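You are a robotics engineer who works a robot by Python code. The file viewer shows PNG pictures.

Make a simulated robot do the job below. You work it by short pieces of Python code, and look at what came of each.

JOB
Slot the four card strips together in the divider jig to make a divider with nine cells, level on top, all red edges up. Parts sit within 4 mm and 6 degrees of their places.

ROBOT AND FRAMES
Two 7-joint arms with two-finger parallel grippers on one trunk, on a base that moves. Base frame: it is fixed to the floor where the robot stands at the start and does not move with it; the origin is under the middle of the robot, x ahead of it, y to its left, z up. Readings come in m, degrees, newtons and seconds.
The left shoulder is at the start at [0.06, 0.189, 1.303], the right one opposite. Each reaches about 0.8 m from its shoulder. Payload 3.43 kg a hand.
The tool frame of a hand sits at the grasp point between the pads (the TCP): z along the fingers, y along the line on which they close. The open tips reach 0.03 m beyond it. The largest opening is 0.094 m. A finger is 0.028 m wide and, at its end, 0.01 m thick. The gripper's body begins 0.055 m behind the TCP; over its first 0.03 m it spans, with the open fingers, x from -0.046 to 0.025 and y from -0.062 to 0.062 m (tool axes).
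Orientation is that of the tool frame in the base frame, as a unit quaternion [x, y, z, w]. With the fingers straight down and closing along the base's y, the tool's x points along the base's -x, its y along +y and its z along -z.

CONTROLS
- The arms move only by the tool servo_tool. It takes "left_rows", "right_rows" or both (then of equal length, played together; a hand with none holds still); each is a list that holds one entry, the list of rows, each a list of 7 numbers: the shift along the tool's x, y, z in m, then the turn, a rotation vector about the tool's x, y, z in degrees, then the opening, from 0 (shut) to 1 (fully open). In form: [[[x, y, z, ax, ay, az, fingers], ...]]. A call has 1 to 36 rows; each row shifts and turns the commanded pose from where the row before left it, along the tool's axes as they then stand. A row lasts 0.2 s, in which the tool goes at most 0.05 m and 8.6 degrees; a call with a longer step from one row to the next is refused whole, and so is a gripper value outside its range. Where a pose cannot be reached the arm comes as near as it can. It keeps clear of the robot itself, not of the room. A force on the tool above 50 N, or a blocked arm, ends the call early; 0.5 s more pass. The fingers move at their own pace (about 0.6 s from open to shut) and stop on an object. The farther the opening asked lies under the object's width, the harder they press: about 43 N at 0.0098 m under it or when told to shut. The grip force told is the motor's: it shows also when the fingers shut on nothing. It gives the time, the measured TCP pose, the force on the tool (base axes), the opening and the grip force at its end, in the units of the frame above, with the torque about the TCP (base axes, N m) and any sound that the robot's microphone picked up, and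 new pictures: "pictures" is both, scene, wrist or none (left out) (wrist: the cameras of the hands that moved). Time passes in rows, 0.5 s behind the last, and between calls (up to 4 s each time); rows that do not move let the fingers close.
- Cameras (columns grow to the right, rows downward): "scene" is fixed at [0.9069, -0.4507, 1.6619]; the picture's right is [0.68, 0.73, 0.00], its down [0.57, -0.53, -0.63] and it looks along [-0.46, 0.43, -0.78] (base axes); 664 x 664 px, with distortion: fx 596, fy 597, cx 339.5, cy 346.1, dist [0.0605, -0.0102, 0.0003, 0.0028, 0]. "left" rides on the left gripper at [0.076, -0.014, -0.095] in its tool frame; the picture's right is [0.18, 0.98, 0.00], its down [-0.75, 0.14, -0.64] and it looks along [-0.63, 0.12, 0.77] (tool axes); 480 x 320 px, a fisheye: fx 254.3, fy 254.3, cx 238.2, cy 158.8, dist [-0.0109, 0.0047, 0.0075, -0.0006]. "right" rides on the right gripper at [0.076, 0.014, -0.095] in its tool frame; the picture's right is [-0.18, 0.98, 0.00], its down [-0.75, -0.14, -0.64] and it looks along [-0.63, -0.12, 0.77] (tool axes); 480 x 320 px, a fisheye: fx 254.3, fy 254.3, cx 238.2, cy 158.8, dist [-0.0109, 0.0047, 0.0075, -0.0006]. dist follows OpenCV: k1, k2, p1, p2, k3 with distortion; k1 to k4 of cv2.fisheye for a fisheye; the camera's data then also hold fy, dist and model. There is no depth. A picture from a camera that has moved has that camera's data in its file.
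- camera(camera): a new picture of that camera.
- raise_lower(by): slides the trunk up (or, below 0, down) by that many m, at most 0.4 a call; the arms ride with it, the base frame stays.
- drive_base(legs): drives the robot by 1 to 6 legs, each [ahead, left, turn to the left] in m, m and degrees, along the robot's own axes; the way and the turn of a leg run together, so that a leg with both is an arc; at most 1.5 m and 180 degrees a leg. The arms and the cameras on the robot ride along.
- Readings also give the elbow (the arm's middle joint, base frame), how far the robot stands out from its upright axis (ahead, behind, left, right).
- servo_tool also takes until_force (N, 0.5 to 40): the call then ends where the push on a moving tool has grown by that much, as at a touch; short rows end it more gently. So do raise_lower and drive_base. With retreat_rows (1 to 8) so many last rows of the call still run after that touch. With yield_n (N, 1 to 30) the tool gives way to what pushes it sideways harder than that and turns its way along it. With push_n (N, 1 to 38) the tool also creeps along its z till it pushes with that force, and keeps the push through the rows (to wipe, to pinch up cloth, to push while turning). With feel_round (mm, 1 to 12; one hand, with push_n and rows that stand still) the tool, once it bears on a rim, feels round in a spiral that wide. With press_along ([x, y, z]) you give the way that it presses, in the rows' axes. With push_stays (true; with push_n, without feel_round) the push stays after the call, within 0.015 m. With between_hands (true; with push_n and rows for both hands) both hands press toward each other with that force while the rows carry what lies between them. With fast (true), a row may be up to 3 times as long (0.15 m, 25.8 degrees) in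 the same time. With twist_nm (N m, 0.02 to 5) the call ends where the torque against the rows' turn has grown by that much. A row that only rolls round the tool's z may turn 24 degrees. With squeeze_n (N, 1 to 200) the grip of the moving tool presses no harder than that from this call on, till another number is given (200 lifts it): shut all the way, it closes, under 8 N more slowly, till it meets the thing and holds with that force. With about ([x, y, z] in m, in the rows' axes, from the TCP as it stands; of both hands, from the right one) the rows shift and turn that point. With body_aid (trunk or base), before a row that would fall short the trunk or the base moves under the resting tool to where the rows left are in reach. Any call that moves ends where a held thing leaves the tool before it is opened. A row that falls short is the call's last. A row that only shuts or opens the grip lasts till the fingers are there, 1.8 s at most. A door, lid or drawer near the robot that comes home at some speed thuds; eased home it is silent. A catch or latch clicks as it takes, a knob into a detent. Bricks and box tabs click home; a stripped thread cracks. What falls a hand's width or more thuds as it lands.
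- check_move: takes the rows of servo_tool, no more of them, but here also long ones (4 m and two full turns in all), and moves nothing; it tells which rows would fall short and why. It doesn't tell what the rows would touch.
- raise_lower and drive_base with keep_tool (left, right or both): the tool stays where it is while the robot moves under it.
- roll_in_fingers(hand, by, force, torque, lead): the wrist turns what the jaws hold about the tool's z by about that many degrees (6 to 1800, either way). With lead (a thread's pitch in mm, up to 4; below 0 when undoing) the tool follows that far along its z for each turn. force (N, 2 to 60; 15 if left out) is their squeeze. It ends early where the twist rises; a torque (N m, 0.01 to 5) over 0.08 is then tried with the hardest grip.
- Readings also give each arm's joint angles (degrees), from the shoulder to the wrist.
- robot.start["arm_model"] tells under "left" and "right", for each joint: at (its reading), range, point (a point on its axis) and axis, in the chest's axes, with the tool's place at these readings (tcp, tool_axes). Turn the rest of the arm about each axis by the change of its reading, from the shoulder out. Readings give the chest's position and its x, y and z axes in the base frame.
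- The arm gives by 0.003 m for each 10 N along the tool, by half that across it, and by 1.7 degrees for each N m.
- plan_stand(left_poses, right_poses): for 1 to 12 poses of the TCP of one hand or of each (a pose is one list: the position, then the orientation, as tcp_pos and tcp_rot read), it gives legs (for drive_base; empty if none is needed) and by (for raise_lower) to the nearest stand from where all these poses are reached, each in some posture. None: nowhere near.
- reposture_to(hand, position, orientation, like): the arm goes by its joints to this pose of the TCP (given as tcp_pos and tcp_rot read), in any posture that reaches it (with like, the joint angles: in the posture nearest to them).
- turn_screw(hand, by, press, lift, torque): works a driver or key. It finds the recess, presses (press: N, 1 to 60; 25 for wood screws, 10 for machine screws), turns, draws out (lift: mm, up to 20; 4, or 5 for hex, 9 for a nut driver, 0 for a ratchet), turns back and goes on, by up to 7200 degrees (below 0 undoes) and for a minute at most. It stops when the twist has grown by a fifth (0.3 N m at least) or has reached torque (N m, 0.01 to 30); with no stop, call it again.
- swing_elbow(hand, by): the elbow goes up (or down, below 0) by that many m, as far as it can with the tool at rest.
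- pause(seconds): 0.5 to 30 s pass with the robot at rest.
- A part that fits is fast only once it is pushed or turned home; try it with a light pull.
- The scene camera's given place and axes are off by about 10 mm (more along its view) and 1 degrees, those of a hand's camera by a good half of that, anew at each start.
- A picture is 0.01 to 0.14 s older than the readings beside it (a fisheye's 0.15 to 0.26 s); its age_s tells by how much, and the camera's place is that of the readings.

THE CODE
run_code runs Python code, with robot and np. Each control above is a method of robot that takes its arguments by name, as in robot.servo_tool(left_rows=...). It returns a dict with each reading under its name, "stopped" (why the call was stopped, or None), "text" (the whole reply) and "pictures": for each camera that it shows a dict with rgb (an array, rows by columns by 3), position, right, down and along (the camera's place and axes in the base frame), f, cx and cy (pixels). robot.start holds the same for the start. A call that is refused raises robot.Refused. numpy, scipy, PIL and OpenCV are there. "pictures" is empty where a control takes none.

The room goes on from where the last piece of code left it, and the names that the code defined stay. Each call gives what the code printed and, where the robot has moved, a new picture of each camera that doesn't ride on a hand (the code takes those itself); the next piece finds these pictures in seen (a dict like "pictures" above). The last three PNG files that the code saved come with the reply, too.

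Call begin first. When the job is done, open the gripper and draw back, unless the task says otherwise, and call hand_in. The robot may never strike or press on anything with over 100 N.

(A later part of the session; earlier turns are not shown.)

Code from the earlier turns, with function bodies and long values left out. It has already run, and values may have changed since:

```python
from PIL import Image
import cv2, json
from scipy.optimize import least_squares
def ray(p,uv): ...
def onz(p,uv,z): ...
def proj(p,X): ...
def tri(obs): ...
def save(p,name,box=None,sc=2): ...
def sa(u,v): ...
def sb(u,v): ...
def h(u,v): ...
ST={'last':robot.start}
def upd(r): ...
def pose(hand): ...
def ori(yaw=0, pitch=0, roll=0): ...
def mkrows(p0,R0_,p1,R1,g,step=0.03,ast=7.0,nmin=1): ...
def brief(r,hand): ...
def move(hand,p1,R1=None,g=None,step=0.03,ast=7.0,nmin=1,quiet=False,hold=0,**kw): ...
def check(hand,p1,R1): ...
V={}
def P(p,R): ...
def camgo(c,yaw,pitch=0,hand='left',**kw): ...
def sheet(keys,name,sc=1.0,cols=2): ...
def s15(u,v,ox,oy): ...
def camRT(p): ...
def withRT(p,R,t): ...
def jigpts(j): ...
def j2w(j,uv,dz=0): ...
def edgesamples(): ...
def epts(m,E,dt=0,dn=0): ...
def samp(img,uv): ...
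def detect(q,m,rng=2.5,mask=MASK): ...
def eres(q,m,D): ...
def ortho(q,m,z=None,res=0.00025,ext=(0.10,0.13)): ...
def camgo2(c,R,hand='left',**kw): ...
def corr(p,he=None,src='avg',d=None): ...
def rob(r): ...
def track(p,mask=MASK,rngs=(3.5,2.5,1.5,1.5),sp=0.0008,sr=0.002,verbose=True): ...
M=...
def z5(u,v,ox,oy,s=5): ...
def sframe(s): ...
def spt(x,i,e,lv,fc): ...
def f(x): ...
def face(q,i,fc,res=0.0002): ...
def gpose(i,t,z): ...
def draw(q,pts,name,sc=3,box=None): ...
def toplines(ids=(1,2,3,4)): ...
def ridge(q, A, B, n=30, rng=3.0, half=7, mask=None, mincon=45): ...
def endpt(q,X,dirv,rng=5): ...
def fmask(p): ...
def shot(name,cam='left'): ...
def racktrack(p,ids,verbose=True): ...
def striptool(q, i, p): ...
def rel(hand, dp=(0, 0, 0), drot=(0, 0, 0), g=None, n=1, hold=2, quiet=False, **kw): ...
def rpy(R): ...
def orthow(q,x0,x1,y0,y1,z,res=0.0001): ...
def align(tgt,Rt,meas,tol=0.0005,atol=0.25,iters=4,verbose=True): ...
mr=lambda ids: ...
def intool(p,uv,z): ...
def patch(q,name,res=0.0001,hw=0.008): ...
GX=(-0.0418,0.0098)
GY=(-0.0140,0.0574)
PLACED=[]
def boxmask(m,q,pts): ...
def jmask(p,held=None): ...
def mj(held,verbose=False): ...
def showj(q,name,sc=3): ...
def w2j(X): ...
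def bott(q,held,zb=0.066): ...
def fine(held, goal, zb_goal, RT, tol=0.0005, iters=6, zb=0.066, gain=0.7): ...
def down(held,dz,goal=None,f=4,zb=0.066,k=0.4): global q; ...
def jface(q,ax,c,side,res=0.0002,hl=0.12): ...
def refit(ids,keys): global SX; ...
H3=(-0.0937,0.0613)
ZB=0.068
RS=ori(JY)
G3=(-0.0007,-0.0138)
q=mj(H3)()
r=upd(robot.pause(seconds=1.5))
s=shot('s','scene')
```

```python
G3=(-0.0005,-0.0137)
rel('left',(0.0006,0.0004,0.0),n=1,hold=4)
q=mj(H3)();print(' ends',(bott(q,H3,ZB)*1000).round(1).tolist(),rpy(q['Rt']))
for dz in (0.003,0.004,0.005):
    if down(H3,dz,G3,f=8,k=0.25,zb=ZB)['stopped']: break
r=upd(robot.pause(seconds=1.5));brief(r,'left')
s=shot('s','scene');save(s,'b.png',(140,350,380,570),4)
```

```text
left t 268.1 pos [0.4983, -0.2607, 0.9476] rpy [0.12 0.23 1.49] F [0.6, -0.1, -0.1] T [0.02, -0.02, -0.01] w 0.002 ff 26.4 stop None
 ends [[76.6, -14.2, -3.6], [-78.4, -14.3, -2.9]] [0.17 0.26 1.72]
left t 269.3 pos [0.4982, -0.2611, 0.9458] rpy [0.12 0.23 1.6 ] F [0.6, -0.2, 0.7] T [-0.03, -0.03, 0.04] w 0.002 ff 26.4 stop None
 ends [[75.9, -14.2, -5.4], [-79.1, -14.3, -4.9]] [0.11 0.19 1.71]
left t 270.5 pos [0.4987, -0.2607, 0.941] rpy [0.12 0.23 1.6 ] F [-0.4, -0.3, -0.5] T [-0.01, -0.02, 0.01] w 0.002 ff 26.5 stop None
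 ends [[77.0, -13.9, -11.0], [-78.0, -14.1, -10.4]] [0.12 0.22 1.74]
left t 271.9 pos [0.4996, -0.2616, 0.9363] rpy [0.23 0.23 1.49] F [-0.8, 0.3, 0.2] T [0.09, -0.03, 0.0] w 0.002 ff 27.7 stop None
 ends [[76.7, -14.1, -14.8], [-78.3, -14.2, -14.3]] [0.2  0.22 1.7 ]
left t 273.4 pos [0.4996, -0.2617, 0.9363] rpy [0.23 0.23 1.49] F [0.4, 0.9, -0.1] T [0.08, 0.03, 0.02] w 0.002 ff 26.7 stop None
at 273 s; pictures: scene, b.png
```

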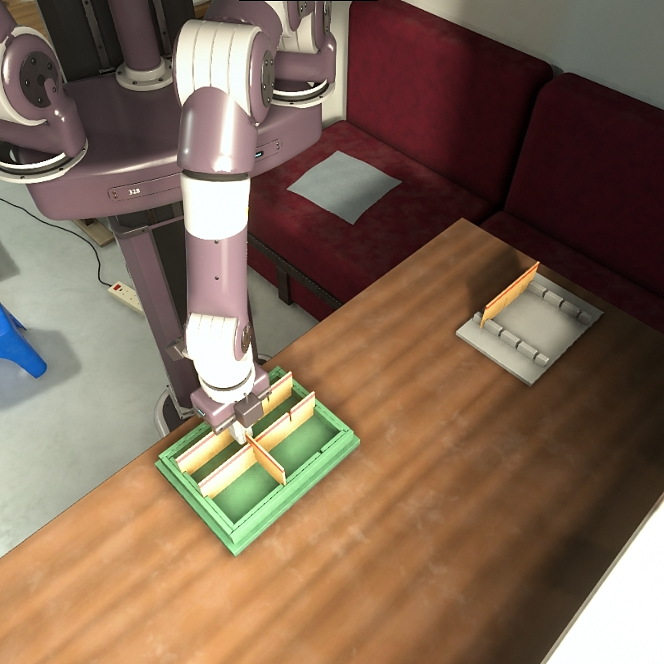

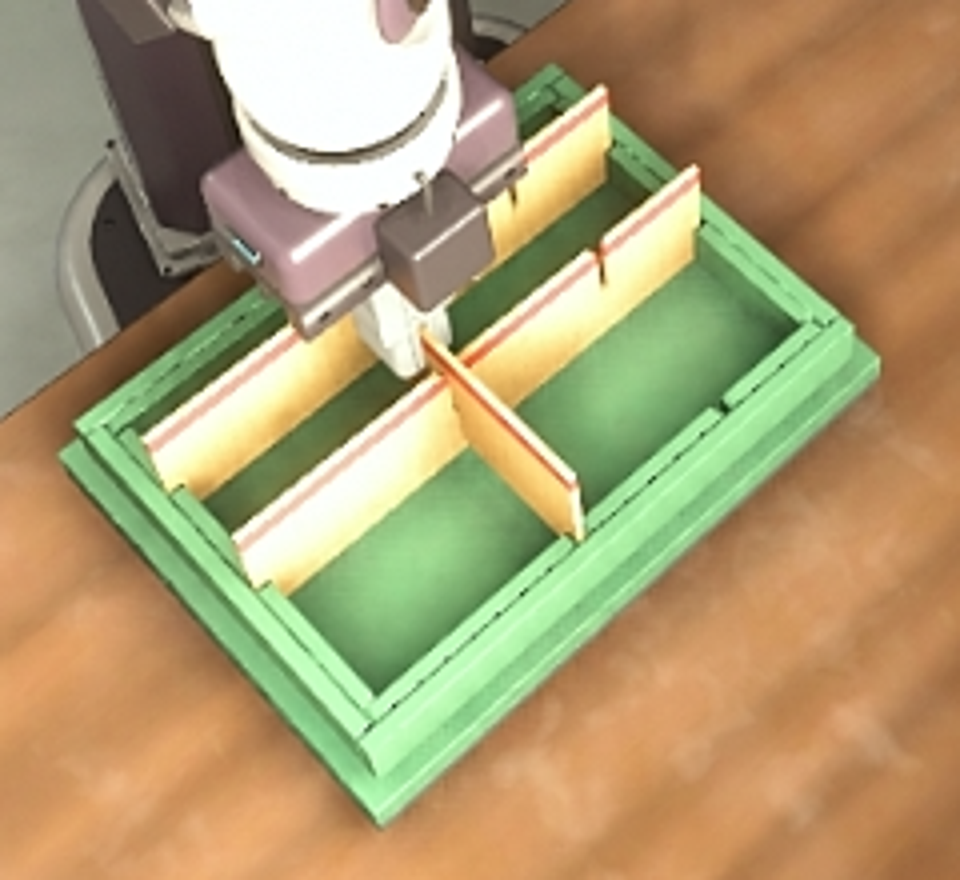

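```python
for dz in (0.005,0.004,0.003,0.002):
    r=down(H3,dz,(-0.0003,-0.0137),f=7,k=0.25,zb=ZB)
    if r['stopped'] or r['left_ft_force'][2]>4: break
r=upd(robot.pause(seconds=1.5));brief(r,'left')
s=shot('s','scene');save(s,'b.png',(140,350,380,570),4)
```

```text
left t 274.8 pos [0.499, -0.2604, 0.9317] rpy [0.12 0.23 1.6 ] F [-0.2, -0.1, -0.2] T [0.04, 0.02, -0.01] w 0.002 ff 26.9 stop None
 ends [[76.6, -14.0, -19.8], [-78.4, -14.1, -19.2]] [0.07 0.21 1.71]
left t 276.0 pos [0.4992, -0.2606, 0.9277] rpy [0.12 0.34 1.6 ] F [-1.1, 0.8, 0.1] T [0.01, 0.05, -0.01] w 0.002 ff 26.8 stop None
 ends [[77.5, -13.4, -23.5], [-77.5, -13.6, -22.8]] [0.09 0.27 1.75]
left t 277.2 pos [0.5006, -0.2603, 0.9269] rpy [0.23 0.34 1.6 ] F [-0.2, 2.4, 4.5] T [0.03, 0.07, -0.01] w 0.002 ff 26.6 stop None
 ends [[77.4, -14.1, -24.9], [-77.6, -14.3, -24.1]] [0.2  0.31 1.73]
left t 278.7 pos [0.5006, -0.2603, 0.9269] rpy [0.23 0.34 1.49] F [-0.4, 2.8, 5.0] T [0.1, 0.06, 0.0] w 0.002 ff 27.0 stop None
at 279 s; pictures: scene, b.png
```

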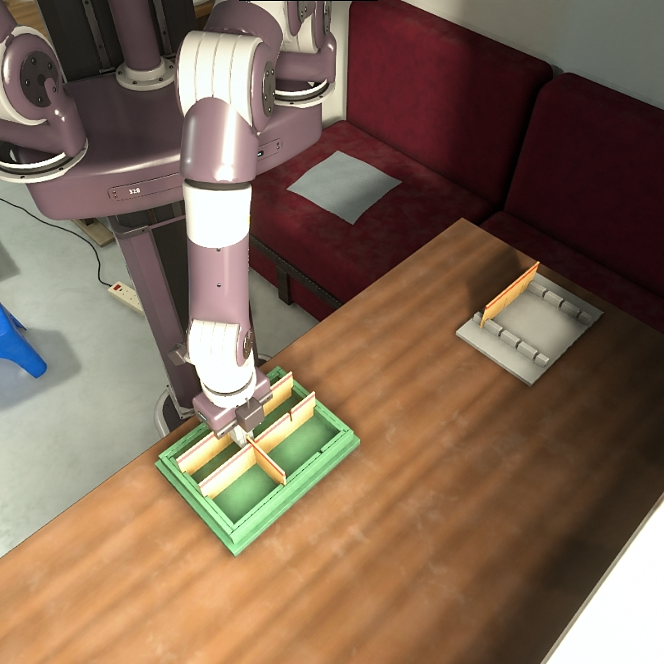

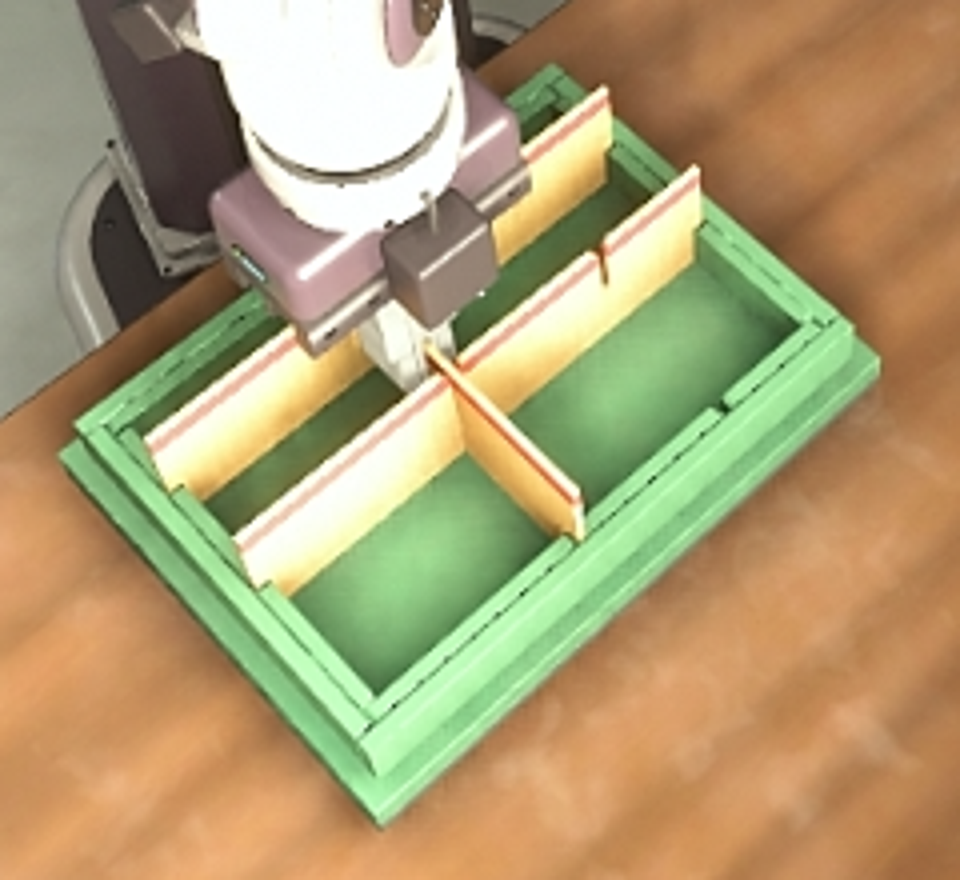

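```python
rel('left',(0,0,0.0005),g=0.2,hold=4)
rel('left',(0,0,0.05),n=7,hold=1)
PLACED.append(('S',GY[0]))
move('left',[0.48,-0.20,1.0],ori(0),g=1.0,hold=3)
p=shot('c4');qa,d,D=track(p,jmask(p))
Image.fromarray(np.vstack([jface(qa,'L',GX[0],-1),jface(qa,'L',GX[1],-1)])).save('a.png');save(p,'b.png')
move('left',[0.55,0.05,1.03],ori(-45),quiet=True)
camgo([0.60,0.40,1.07],-90); shot('n-90')
camgo([0.575,0.39,1.06],-88); shot('n-90b')
Q3=refit((1,),['n-90','n-90b'])
draw(Q3['n-90b'],toplines((1,)),'c.png',2)
```

```text
left t 280.9 pos [0.4992, -0.2617, 0.9252] rpy [0.35 0.34 1.49] F [-0.1, 0.8, 0.5] T [0.03, 0.0, 0.0] w 0.0187 ff 0.1 stop None
left t 282.8 pos [0.4993, -0.2623, 0.9757] rpy [0.35 0.34 1.49] F [1.2, 0.4, -0.1] T [-0.04, 0.01, -0.02] w 0.0187 ff 0.1 stop None
left t 284.1 pos [0.4802, -0.198, 0.9988] rpy [-0.23 -0.34  0.46] F [-0.2, 0.4, -0.3] T [0.01, 0.03, -0.02] w 0.0937 ff 0.1 stop None
track n 298 mad 0.14 [0.4 1.3 0.6] [-0.01  0.14  0.09]
left t 289.8 pos [0.6095, 0.3239, 0.9746] rpy [  0.     0.   -89.84] F [0.6, 0.2, -0.2] T [-0.01, 0.02, 0.03] w 0.0937 ff 0.1 stop None
left t 290.6 pos [0.5914, 0.316, 0.9655] rpy [ -0.16   0.   -88.22] F [0.1, -0.3, 0.5] T [0.03, -0.02, -0.01] w 0.0937 ff 0.0 stop None
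mad 0.12 37
1 [0.5849 0.2822] 1.43
at 291 s; pictures: scene, a.png, b.png, c.png
```

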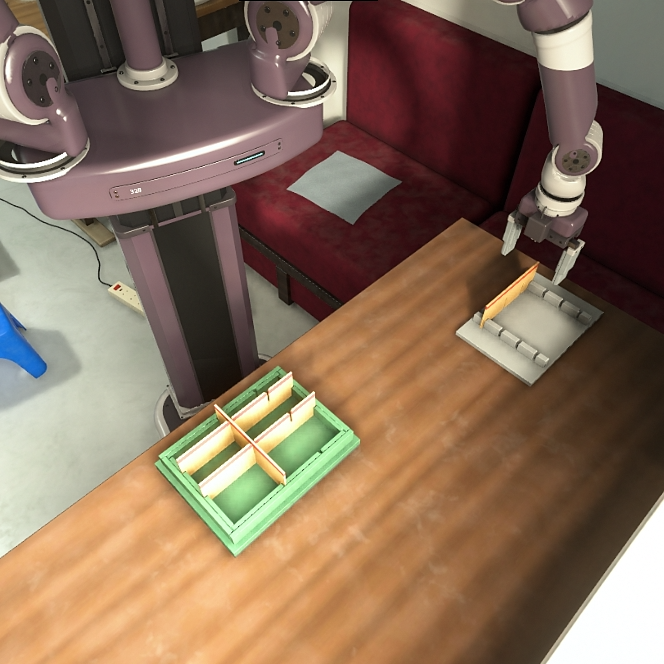

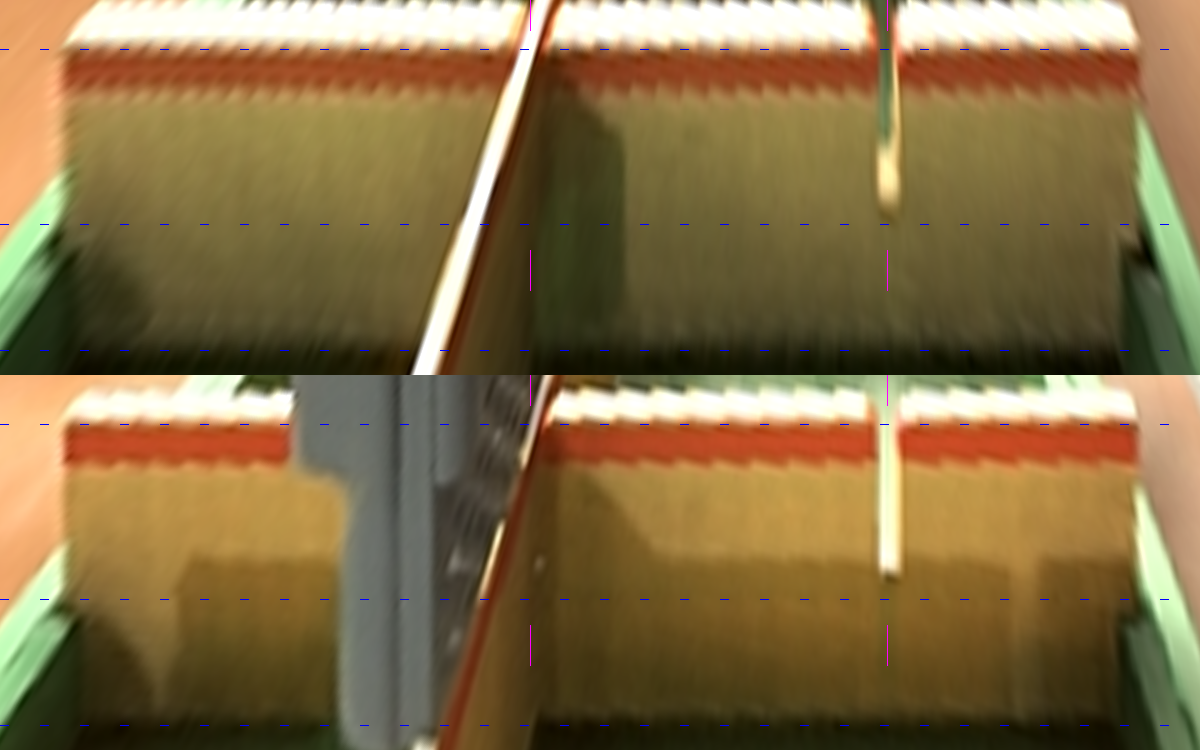

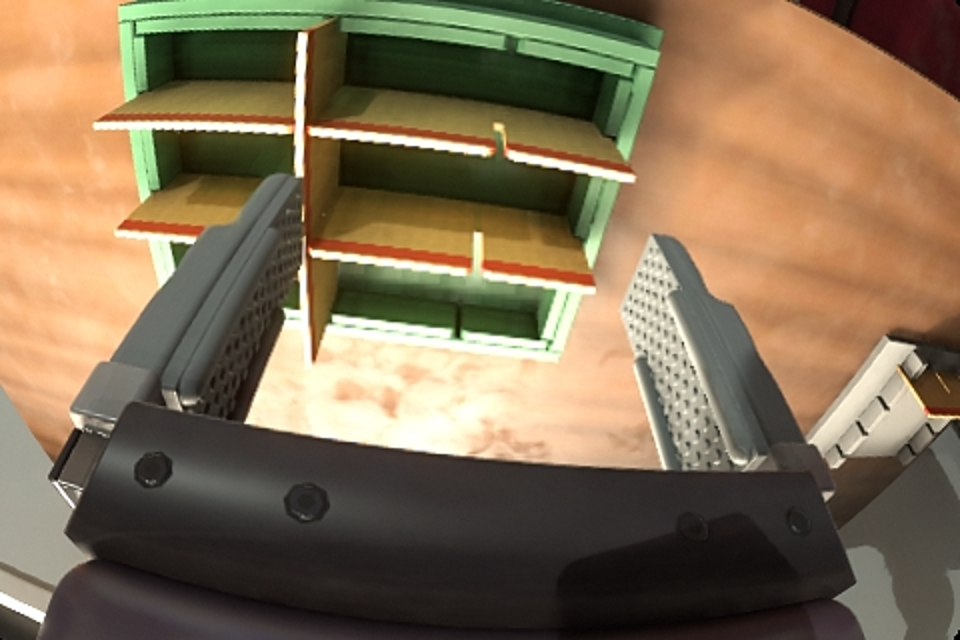

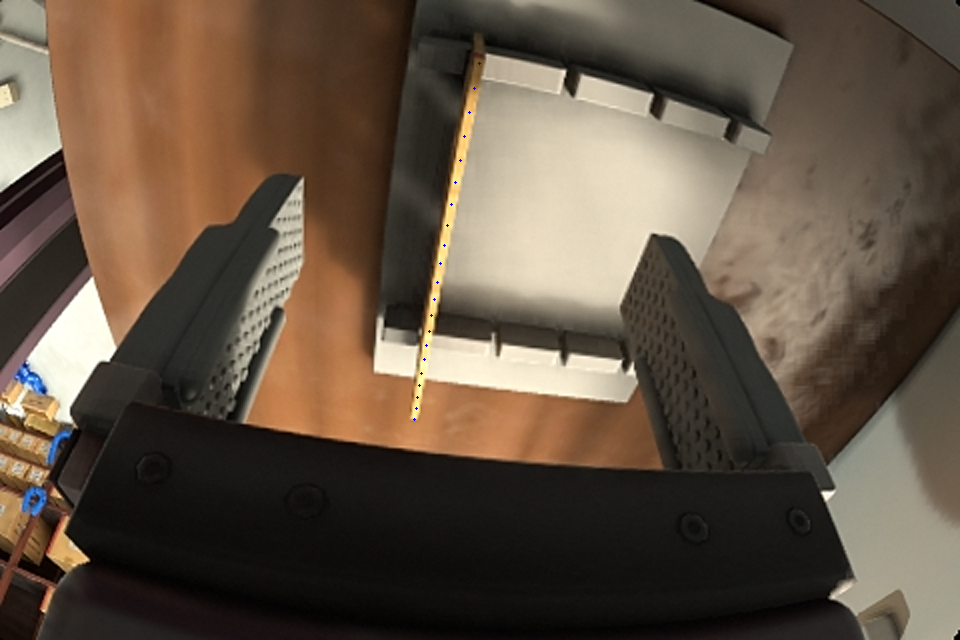

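```python
p1,y1=gpose(1,0.016,0.96)
move('left',p1,ori(y1-90),g=0.2,hold=5)
q=align(np.r_[p1[:2],0.95],ori(y1-90),mr((1,)),tol=0.001,atol=0.4,iters=3)
rel('left',np.r_[p1[:2],0.915]-q['tt'],n=7,hold=4,until_force=5)
q=align(np.r_[p1[:2],0.915],ori(y1-90),mr((1,)),tol=0.0008,atol=0.4,iters=2)
c,e=striptool(q,1,V['tmp'])
assert abs(c[0])<0.0012
rel('left',g=0.1,hold=2,quiet=True)
rel('left',g=0.0,hold=7,squeeze_n=30)
p=shot('g1f');q=corr(p);print(q['tt'],rpy(q['Rt']))
rel('left',(0,0,0.025),n=8,hold=1,until_force=8)
if not ST['last']['stopped']:
    rel('left',(0,0,0.08),n=5,hold=3)
p=shot('h1')
Image.fromarray(np.hstack([cv2.resize(V[k]['rgb'][0:100,230:290],None,fx=8,fy=8,interpolation=cv2.INTER_CUBIC) for k in('h3','g1f','h1')])).save('a.png')
```

```text
left t 293.0 pos [0.5844, 0.2976, 0.9612] rpy [  0.     0.16 -88.62] F [-0.3, 0.1, -0.3] T [0.03, -0.02, 0.01] w 0.019 ff 0.6 stop None
 err mm [  0.27   0.97 -11.37] deg [-0.28  0.05  0.  ]
 err mm [-1.47  1.11  1.26] deg [-0.27  0.02  0.04]
 err mm [-0.56 -0.04 -0.42] deg [0.47 0.02 0.03]
 err mm [ 0.08  0.47 -0.42] deg [-0.35 -0.17  0.  ]
left t 298.9 pos [0.5848, 0.2979, 0.9151] rpy [ -0.16   0.33 -88.54] F [0.3, 0.7, -0.7] T [0.03, 0.01, -0.03] w 0.019 ff 0.0 stop None
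 err mm [-0.34  1.04 -0.11] deg [-0.31 -0.16 -0.02]
 err mm [0.76 0.2  1.01] deg [0.16 0.17 0.03]
strip 1 n 13 y0 0.74 mm, heading 0.01 deg ends x [-93.3  61.7] depth [6.1 5.7] width px 6.2
left t 303.5 pos [0.5837, 0.2988, 0.9149] rpy [-8.000e-02 -8.000e-02 -8.854e+01] F [0.3, -0.8, -0.6] T [0.01, 0.0, 0.01] w 0.0021 ff 26.5 stop None
[0.58443531 0.29877049 0.91469249] [-8.000e-02 -8.000e-02 -8.856e+01]
left t 305.6 pos [0.5843, 0.2986, 0.9383] rpy [-8.000e-02 -8.000e-02 -8.854e+01] F [0.3, -1.1, -0.1] T [0.01, 0.02, 0.01] w 0.0021 ff 26.0 stop None
left t 307.3 pos [0.5848, 0.299, 1.0179] rpy [-8.000e-02 -8.000e-02 -8.854e+01] F [-0.8, 0.4, 0.1] T [0.04, 0.0, 0.02] w 0.0021 ff 26.5 stop None
at 307 s; pictures: scene, a.png
```

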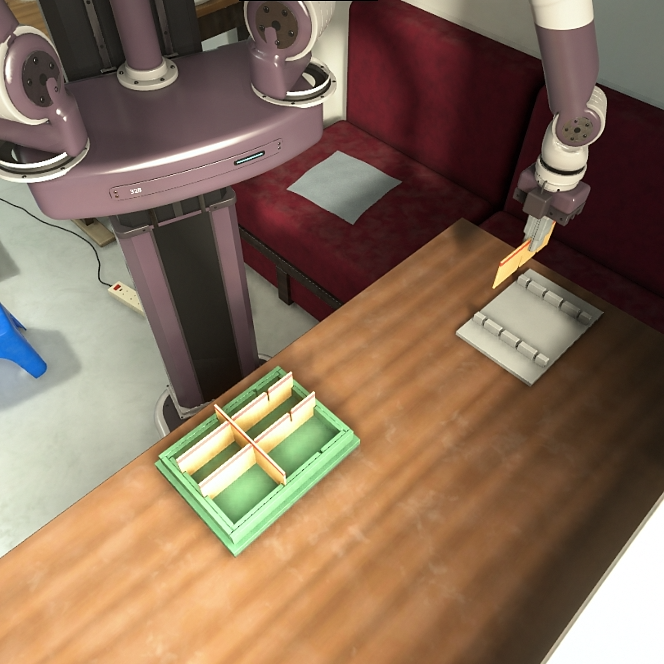

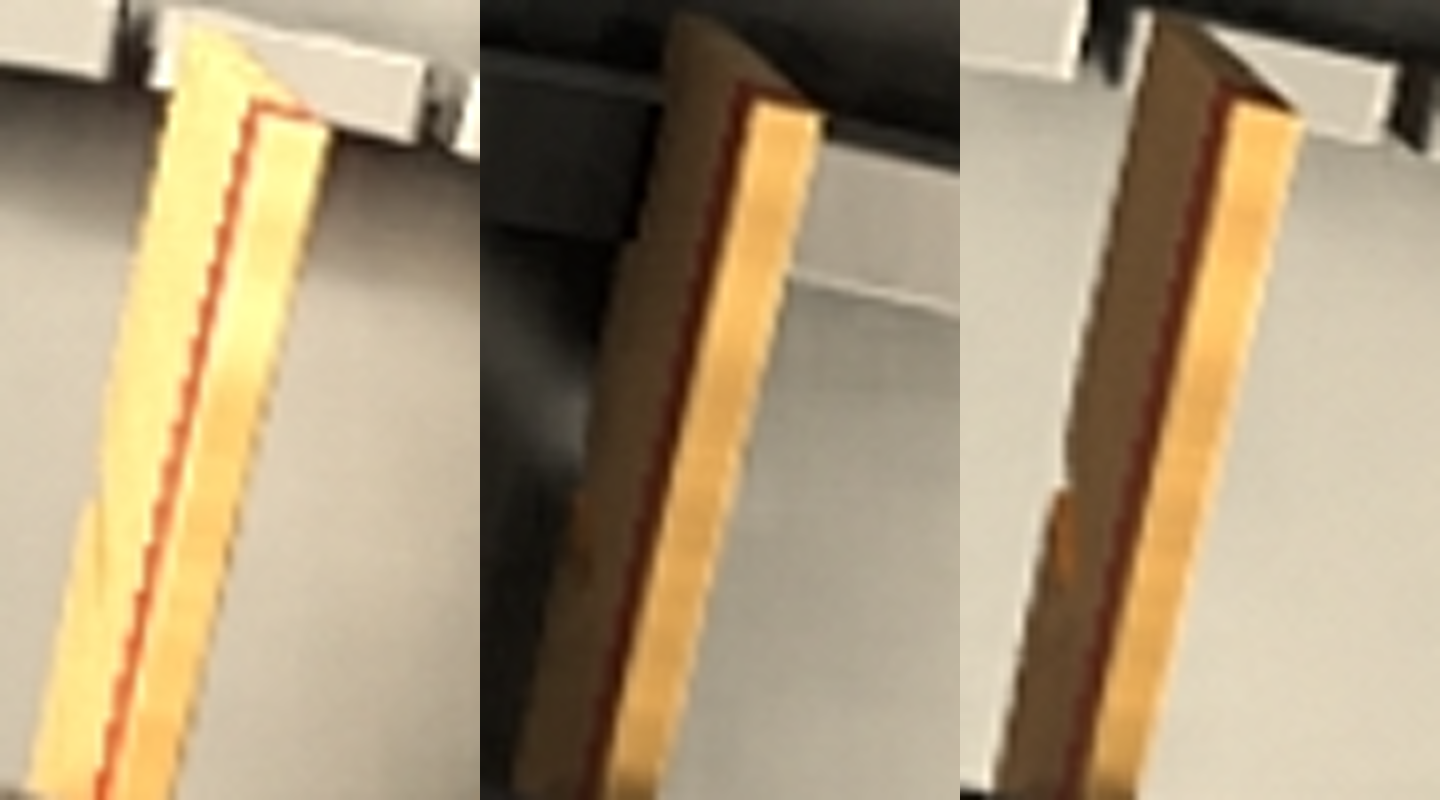

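```python
a=intool(V['h1'],[z5(308,107,230,0,8)],0.0063)[0];b=intool(V['h1'],[z5(210,14,230,0,8)],0.0663)[0];print(a*1000,b*1000)
ne=(a[0]+b[0])/2;H1=(ne-0.155,ne);ZB1=0.0663
T=j2w(M,[(np.mean(H1),GY[1])])[0]
move('left',[0.56,0.07,1.04],ori(-35),step=0.025,ast=6,quiet=True)
move('left',[T[0],T[1],1.03],RS,step=0.025,ast=6,hold=2)
q=align([T[0],T[1],1.005],RS,mj(H1,True),tol=0.002,atol=0.5,iters=2)
G1=(-0.0005,0.0576)
q=fine(H1,G1,0.040,RS,tol=0.0005,iters=5,zb=ZB1,gain=0.5)
showj(q,'a.png',2)
s=shot('s','scene');save(s,'b.png',(140,350,380,570),4)
```

```text
[ 6.22820998e+01 -2.64497537e-02  6.30000000e+00] [62.39880449 -0.31881271 66.3       ]
left t 313.2 pos [0.5018, -0.1911, 1.031] rpy [-0.23  0.    1.6 ] F [-0.4, -0.8, 0.1] T [0.01, 0.04, -0.03] w 0.0021 ff 26.2 stop None
track n 196 mad 0.14 [-0.6 -0.8  0.2] [ 0.04  0.08 -0.03]
   pts x-walls 79 y-walls 117
 err mm [ -2.35   2.94 -25.76] deg [ 0.15 -0.05  0.05]
track n 200 mad 0.09 [-0.2  0.3 -0.8] [ 0.1   0.09 -0.08]
   pts x-walls 88 y-walls 112
 err mm [ 0.97 -0.15  0.55] deg [0.13 0.   0.08]
 ends [[76.5, 57.3, 55.1], [-78.5, 57.5, 55.1]] err [  0.45   0.18 -15.13] rot [ 0.14 -0.01  0.08]
 ends [[75.8, 58.9, 40.2], [-79.2, 59.1, 40.4]] err [ 1.23 -1.42 -0.33] rot [ 0.12 -0.06  0.07]
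 ends [[77.1, 58.3, 39.6], [-77.9, 58.6, 39.6]] err [-0.11 -0.85  0.4 ] rot [ 0.07 -0.03  0.08]
 ends [[77.1, 58.4, 39.5], [-77.9, 58.6, 39.6]] err [-0.14 -0.88  0.48] rot [ 0.12 -0.02  0.09]
 ends [[77.1, 57.3, 39.8], [-77.9, 57.6, 39.9]] err [-0.11  0.15  0.15] rot [ 0.1  -0.04  0.08]
at 320 s; pictures: scene, a.png, b.png
```

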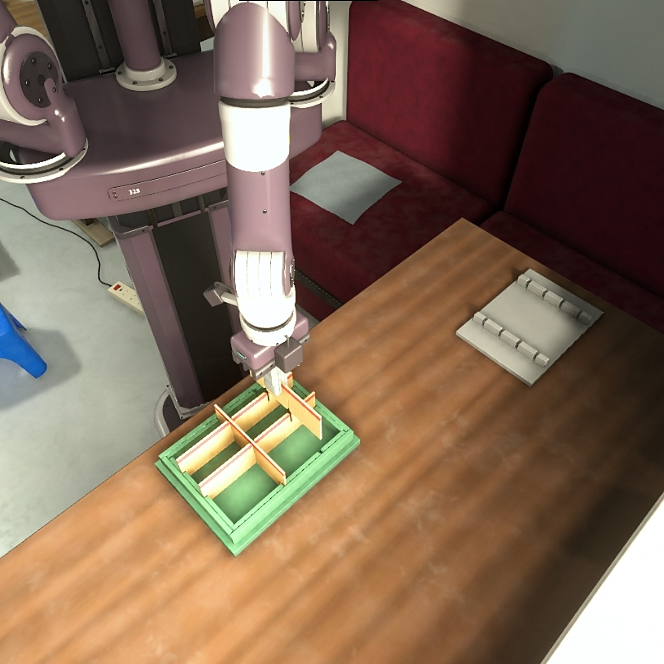

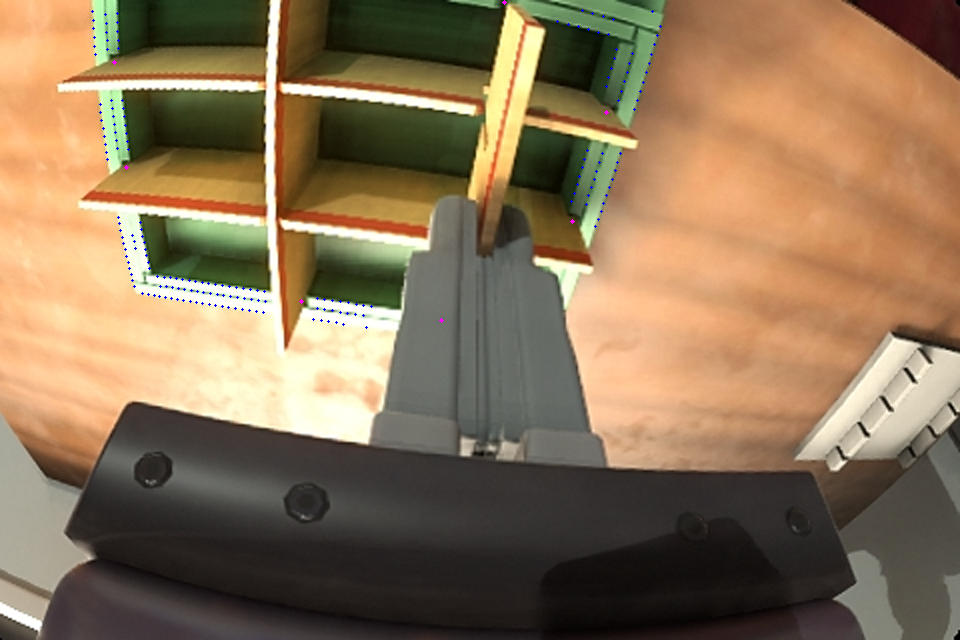

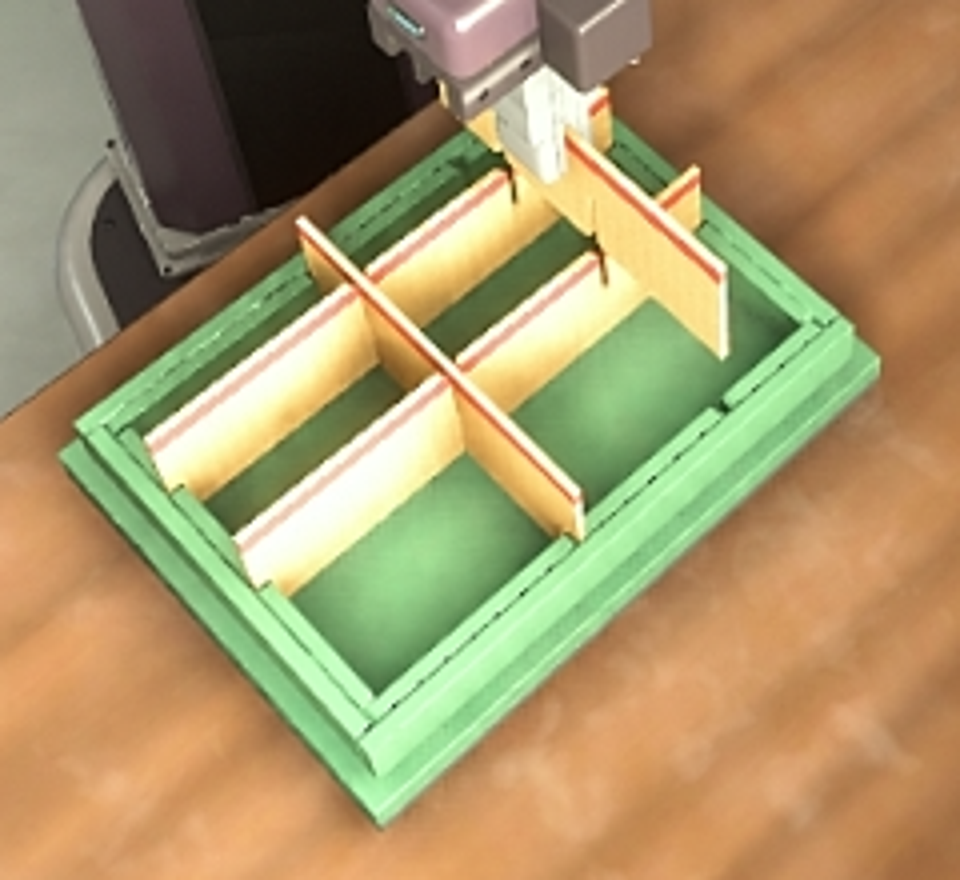

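```python
for dz in (0.004,0.006,0.008,0.008,0.005,0.003,0.003,0.003,0.003,0.003):
    r=down(H1,dz,G1,f=5,k=0.3,zb=ZB1)
    if r['stopped'] or np.linalg.norm(r['left_ft_force'])>3.5: break
r=upd(robot.pause(seconds=1.5));brief(r,'left')
showj(q,'a.png',2)
s=shot('s','scene');save(s,'b.png',(140,350,380,570),4)
```

```text
left t 321.4 pos [0.4988, -0.1894, 0.9848] rpy [-0.23  0.    1.6 ] F [0.0, 1.1, -0.7] T [0.0, -0.02, -0.02] w 0.0021 ff 26.3 stop None
 ends [[77.2, 57.3, 35.9], [-77.8, 57.5, 36.0]] [-0.11  0.02  1.6 ]
left t 323.0 pos [0.4976, -0.1878, 0.9783] rpy [-0.23  0.    1.6 ] F [0.3, -0.6, -0.1] T [-0.02, -0.01, 0.0] w 0.0021 ff 26.4 stop None
 ends [[76.8, 58.2, 29.1], [-78.2, 58.4, 29.2]] [-0.11  0.04  1.62]
left t 324.8 pos [0.4988, -0.1887, 0.9713] rpy [-0.23  0.    1.6 ] F [0.0, 0.1, -0.5] T [0.02, 0.01, -0.03] w 0.0021 ff 26.4 stop None
 ends [[77.1, 58.0, 22.0], [-77.9, 58.2, 22.2]] [-0.12  0.05  1.59]
left t 326.6 pos [0.4994, -0.1865, 0.9638] rpy [-0.23  0.    1.6 ] F [1.1, 0.3, -0.8] T [0.01, -0.02, -0.01] w 0.0021 ff 26.3 stop None
 ends [[77.7, 58.9, 14.7], [-77.3, 59.1, 14.9]] [-0.08  0.05  1.58]
left t 328.0 pos [0.498, -0.1881, 0.9581] rpy [-0.23  0.    1.6 ] F [-0.3, 0.7, 0.0] T [0.02, 0.02, -0.02] w 0.0021 ff 27.0 stop None
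 ends [[77.5, 57.6, 8.5], [-77.5, 57.8, 8.7]] [-0.11  0.06  1.6 ]
left t 329.2 pos [0.498, -0.189, 0.9542] rpy [-0.23  0.    1.6 ] F [-0.1, -0.2, 0.0] T [0.05, -0.01, 0.0] w 0.0021 ff 26.5 stop None
 ends [[76.8, 58.3, 5.2], [-78.2, 58.5, 5.3]] [-0.11  0.05  1.6 ]
left t 330.4 pos [0.4977, -0.1878, 0.9503] rpy [-0.23  0.    1.6 ] F [-0.8, -0.7, -0.3] T [0.0, -0.02, 0.0] w 0.0021 ff 26.5 stop None
 ends [[76.6, 58.1, 2.0], [-78.4, 58.3, 2.2]] [-0.14  0.04  1.6 ]
left t 331.6 pos [0.4969, -0.1897, 0.947] rpy [-0.23  0.    1.6 ] F [0.1, -0.6, 0.2] T [0.01, 0.01, 0.02] w 0.0021 ff 27.2 stop None
 ends [[76.4, 57.2, -1.4], [-78.6, 57.3, -1.3]] [-0.11  0.05  1.61]
left t 332.8 pos [0.4984, -0.1904, 0.9475] rpy [-0.23  0.    1.6 ] F [0.4, 0.1, 0.0] T [0.04, 0.02, 0.01] w 0.0021 ff 26.4 stop None
 ends [[77.0, 57.6, -3.3], [-78.0, 57.7, -3.2]] [-0.05  0.05  1.63]
left t 334.0 pos [0.4984, -0.1883, 0.943] rpy [-0.12 -0.11  1.6 ] F [0.2, 2.4, -0.1] T [0.07, 0.01, 0.01] w 0.0021 ff 26.0 stop None
 ends [[76.9, 57.6, -5.6], [-78.1, 57.7, -5.5]] [-0.03  0.02  1.62]
left t 335.5 pos [0.4984, -0.1883, 0.943] rpy [-0.11  0.    1.6 ] F [0.7, 1.9, -0.4] T [0.06, -0.02, 0.04] w 0.0021 ff 26.6 stop None
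at 336 s; pictures: scene, a.png, b.png
```

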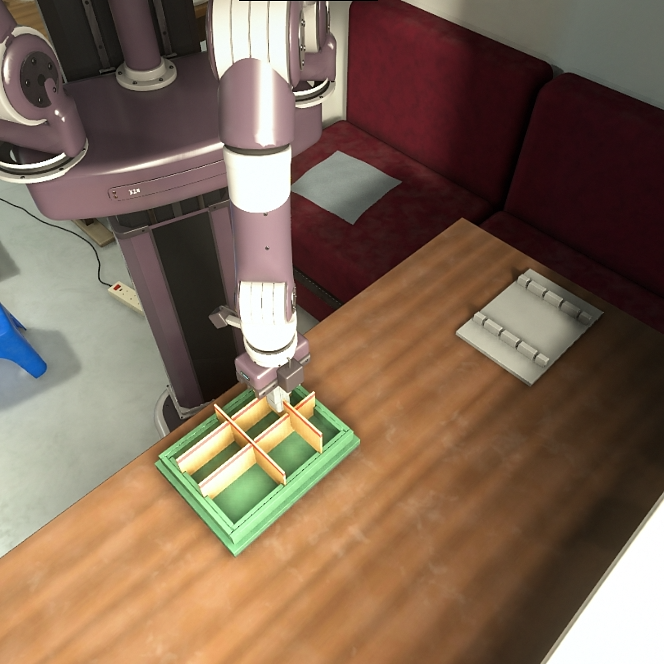

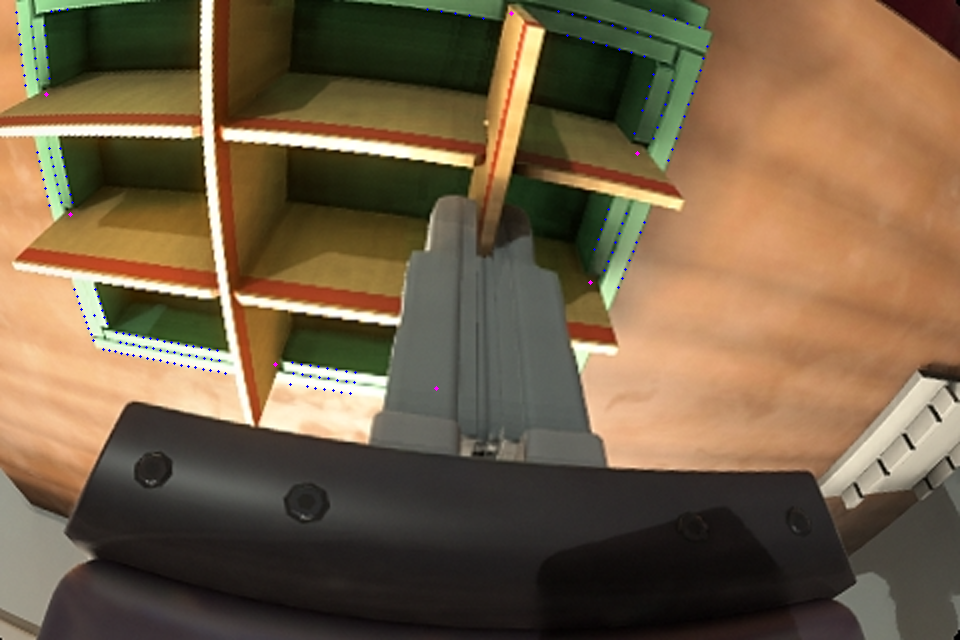

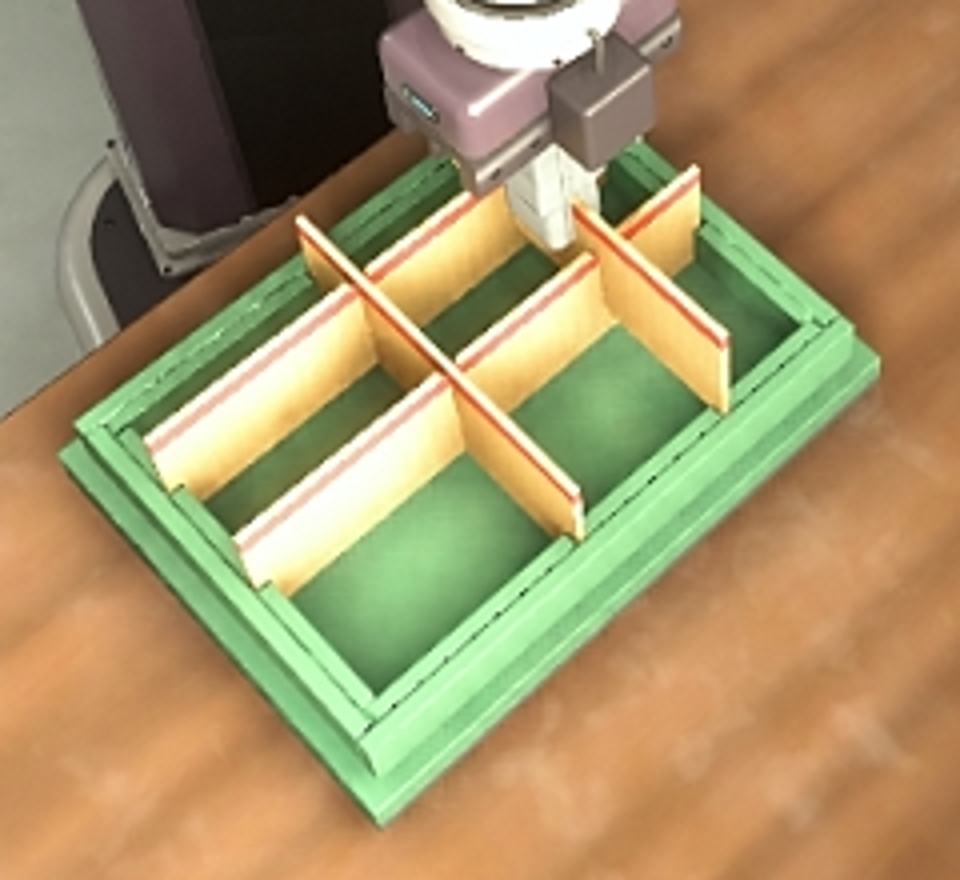

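```python
G1=(-0.0004,0.0580)
for dz in (0.005,0.005,0.005,0.003,0.003,0.002):
    r=down(H1,dz,G1,f=7,k=0.4,zb=ZB1)
    if r['stopped'] or r['left_ft_force'][2]>4: break
r=upd(robot.pause(seconds=1.5));brief(r,'left')
s=shot('s','scene');save(s,'b.png',(140,350,380,570),4)
```

```text
left t 336.9 pos [0.4973, -0.1895, 0.9376] rpy [-0.12 -0.11  1.6 ] F [0.5, 0.7, 1.1] T [0.08, 0.02, -0.01] w 0.0021 ff 26.4 stop None
 ends [[76.3, 57.6, -11.3], [-78.7, 57.7, -11.3]] [-0.01  0.02  1.61]
left t 338.3 pos [0.4976, -0.1873, 0.9335] rpy [-0.23  0.    1.6 ] F [0.2, 0.4, 0.7] T [-0.01, 0.04, -0.01] w 0.0021 ff 26.8 stop None
 ends [[76.9, 57.7, -15.9], [-78.1, 57.9, -15.8]] [-0.16  0.04  1.6 ]
left t 339.7 pos [0.4974, -0.1878, 0.9275] rpy [-0.23  0.    1.6 ] F [-0.2, 0.0, 0.0] T [0.03, -0.03, 0.0] w 0.0021 ff 26.6 stop None
 ends [[76.6, 57.8, -20.9], [-78.4, 58.1, -20.7]] [-0.16  0.06  1.58]
left t 340.9 pos [0.4982, -0.1891, 0.9258] rpy [-0.23  0.    1.6 ] F [0.8, -0.6, -0.1] T [0.01, -0.01, -0.01] w 0.0021 ff 26.4 stop None
 ends [[77.1, 57.7, -23.6], [-77.9, 57.9, -23.5]] [-0.07  0.04  1.59]
left t 342.1 pos [0.4977, -0.1892, 0.9252] rpy [-0.23  0.    1.6 ] F [-1.8, 0.3, 0.0] T [0.01, 0.04, -0.02] w 0.0021 ff 26.5 stop stopped in row 3 (left hand): the force on the tool changed by as much as was asked; the commanded pose now lies on the row's line, as far along as the tool got
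 ends [[77.8, 58.1, -24.0], [-77.2, 58.3, -23.8]] [-0.11  0.08  1.57]
left t 343.6 pos [0.4977, -0.1892, 0.9252] rpy [-0.23  0.    1.6 ] F [-2.4, -0.9, 1.0] T [-0.02, 0.06, -0.03] w 0.0021 ff 26.6 stop None
at 344 s; pictures: scene, b.png
```

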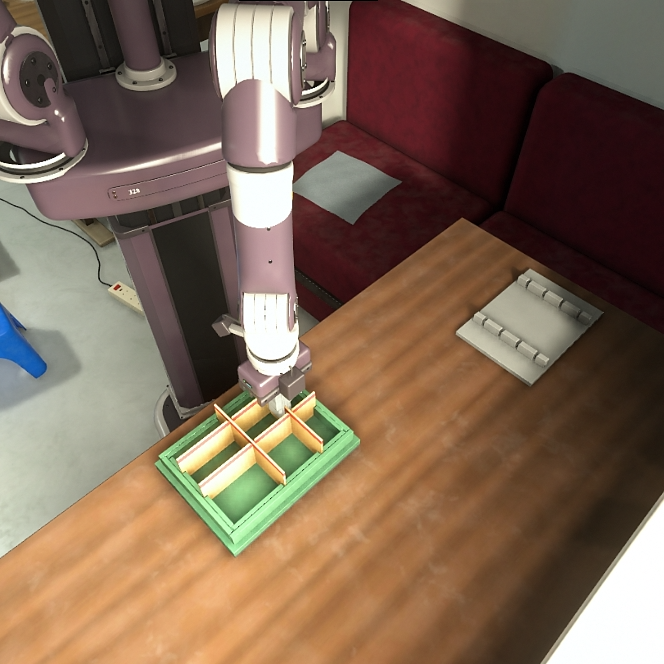

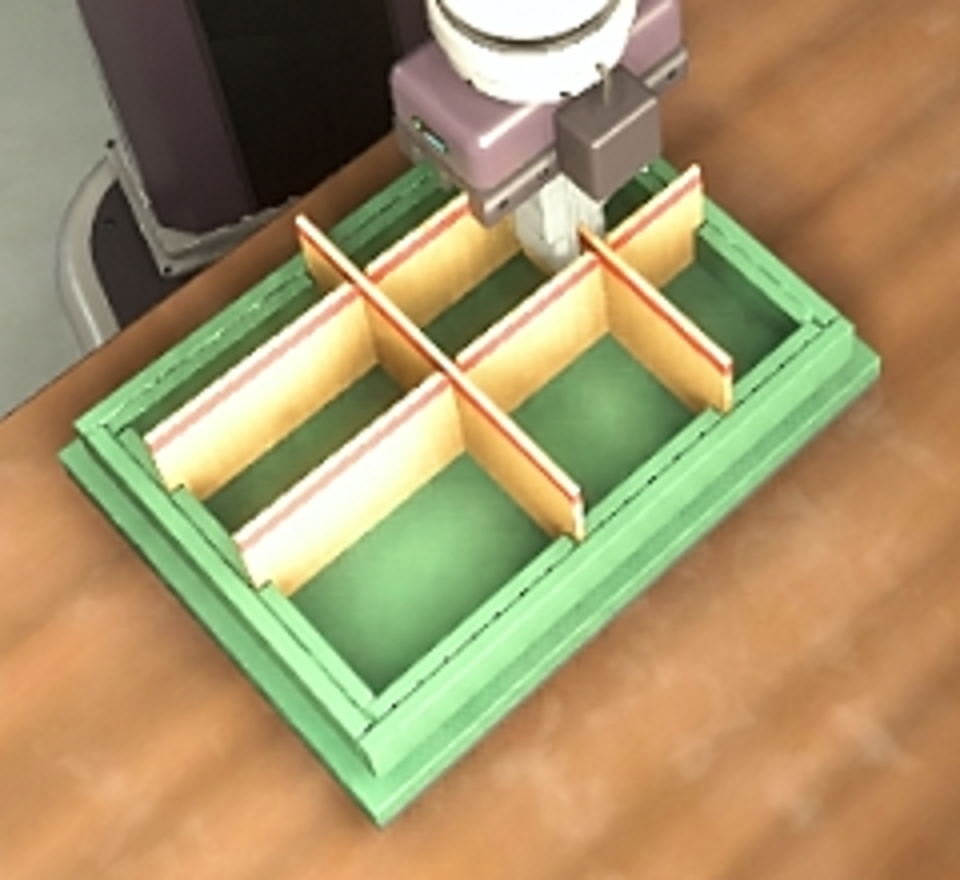

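```python
rel('left',g=0.2,hold=4)
rel('left',(0,0,0.055),n=7,hold=1)
PLACED.append(('S',GY[1]))
QF={}
for k,c,yw in(('f0',[0.42,-0.235,1.10],0),('f45',[0.43,-0.33,1.10],45),('f-45',[0.43,-0.15,1.10],-45),('f-90',[0.51,-0.12,1.11],-90),('f-135',[0.60,-0.16,1.10],-135)):
    camgo(c,yw,g=1.0,quiet=True);p=shot(k);QF[k],_,_=track(p,jmask(p))
def seg(ax,c,x):  # x: offset at both ends, height at both ends
    hl=0.1073 if ax=='L' else 0.0775
    uv=[(c+x[0],-hl),(c+x[1],hl)] if ax=='L' else [(-hl,c+x[0]),(hl,c+x[1])]
    P_=j2w(M,uv);P_[:,2]+=x[2:4];return P_
for ax,c in PLACED:
    x=np.array([0,0,0.036,0.036])
    for it in range(2):
        D=[]
        for k,qq in QF.items():
            A,B=seg(ax,c,x);D+=[(qq,t,uv,nn) for t,uv,nn,w in ridge(qq,A,B,40,2,mask=fmask(V[k]))]
        def f(x):
            A,B=seg(ax,c,x);return np.array([(proj(qq,A+(B-A)*t)[0]-uv)@nn for qq,t,uv,nn in D])
        sol=least_squares(f,x,loss='soft_l1',f_scale=0.3,x_scale=0.001);x=sol.x
    print(ax,c,'n',len(D),'side offset mm',(x[:2]*1000).round(1),'top over wall mm',(x[2:]*1000).round(1),'mad',np.median(np.abs(sol.fun)).round(2))
sheet(['f0','f45','f-90','f-135'],'a.png',1.5)
```

```text
left t 344.9 pos [0.4995, -0.188, 0.9245] rpy [-0.11  0.12  1.6 ] F [-0.1, 0.3, -0.2] T [0.02, 0.0, 0.01] w 0.019 ff 0.0 stop None
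left t 346.7 pos [0.4974, -0.1894, 0.9815] rpy [-0.23  0.    1.6 ] F [-0.2, -0.4, 0.0] T [0.02, 0.01, 0.02] w 0.019 ff 0.0 stop None
track n 216 mad 0.11 [1.1 0.6 0.6] [0.08 0.1  0.  ]
track n 211 mad 0.14 [-1.   0.7 -0.2] [-0.02  0.12  0.18]
track n 265 mad 0.16 [0.7 0.  0.4] [ 0.03  0.07 -0.01]
track n 280 mad 0.09 [-0.2 -1.1  0.1] [-0.04  0.01  0.05]
track n 195 mad 0.10 [ 0.2 -0.6 -0.2] [ 0.04  0.07 -0.12]
L 0.0098 n 149 side offset mm [0.2 0.6] top over wall mm [36.  36.1] mad 0.06
L -0.0418 n 162 side offset mm [0.1 0.2] top over wall mm [36. 36.] mad 0.1
S -0.014 n 144 side offset mm [-0.1 -0.2] top over wall mm [36. 36.] mad 0.11
S 0.0574 n 162 side offset mm [0.5 0.4] top over wall mm [36.4 35.7] mad 0.14
at 358 s; pictures: scene, a.png
```

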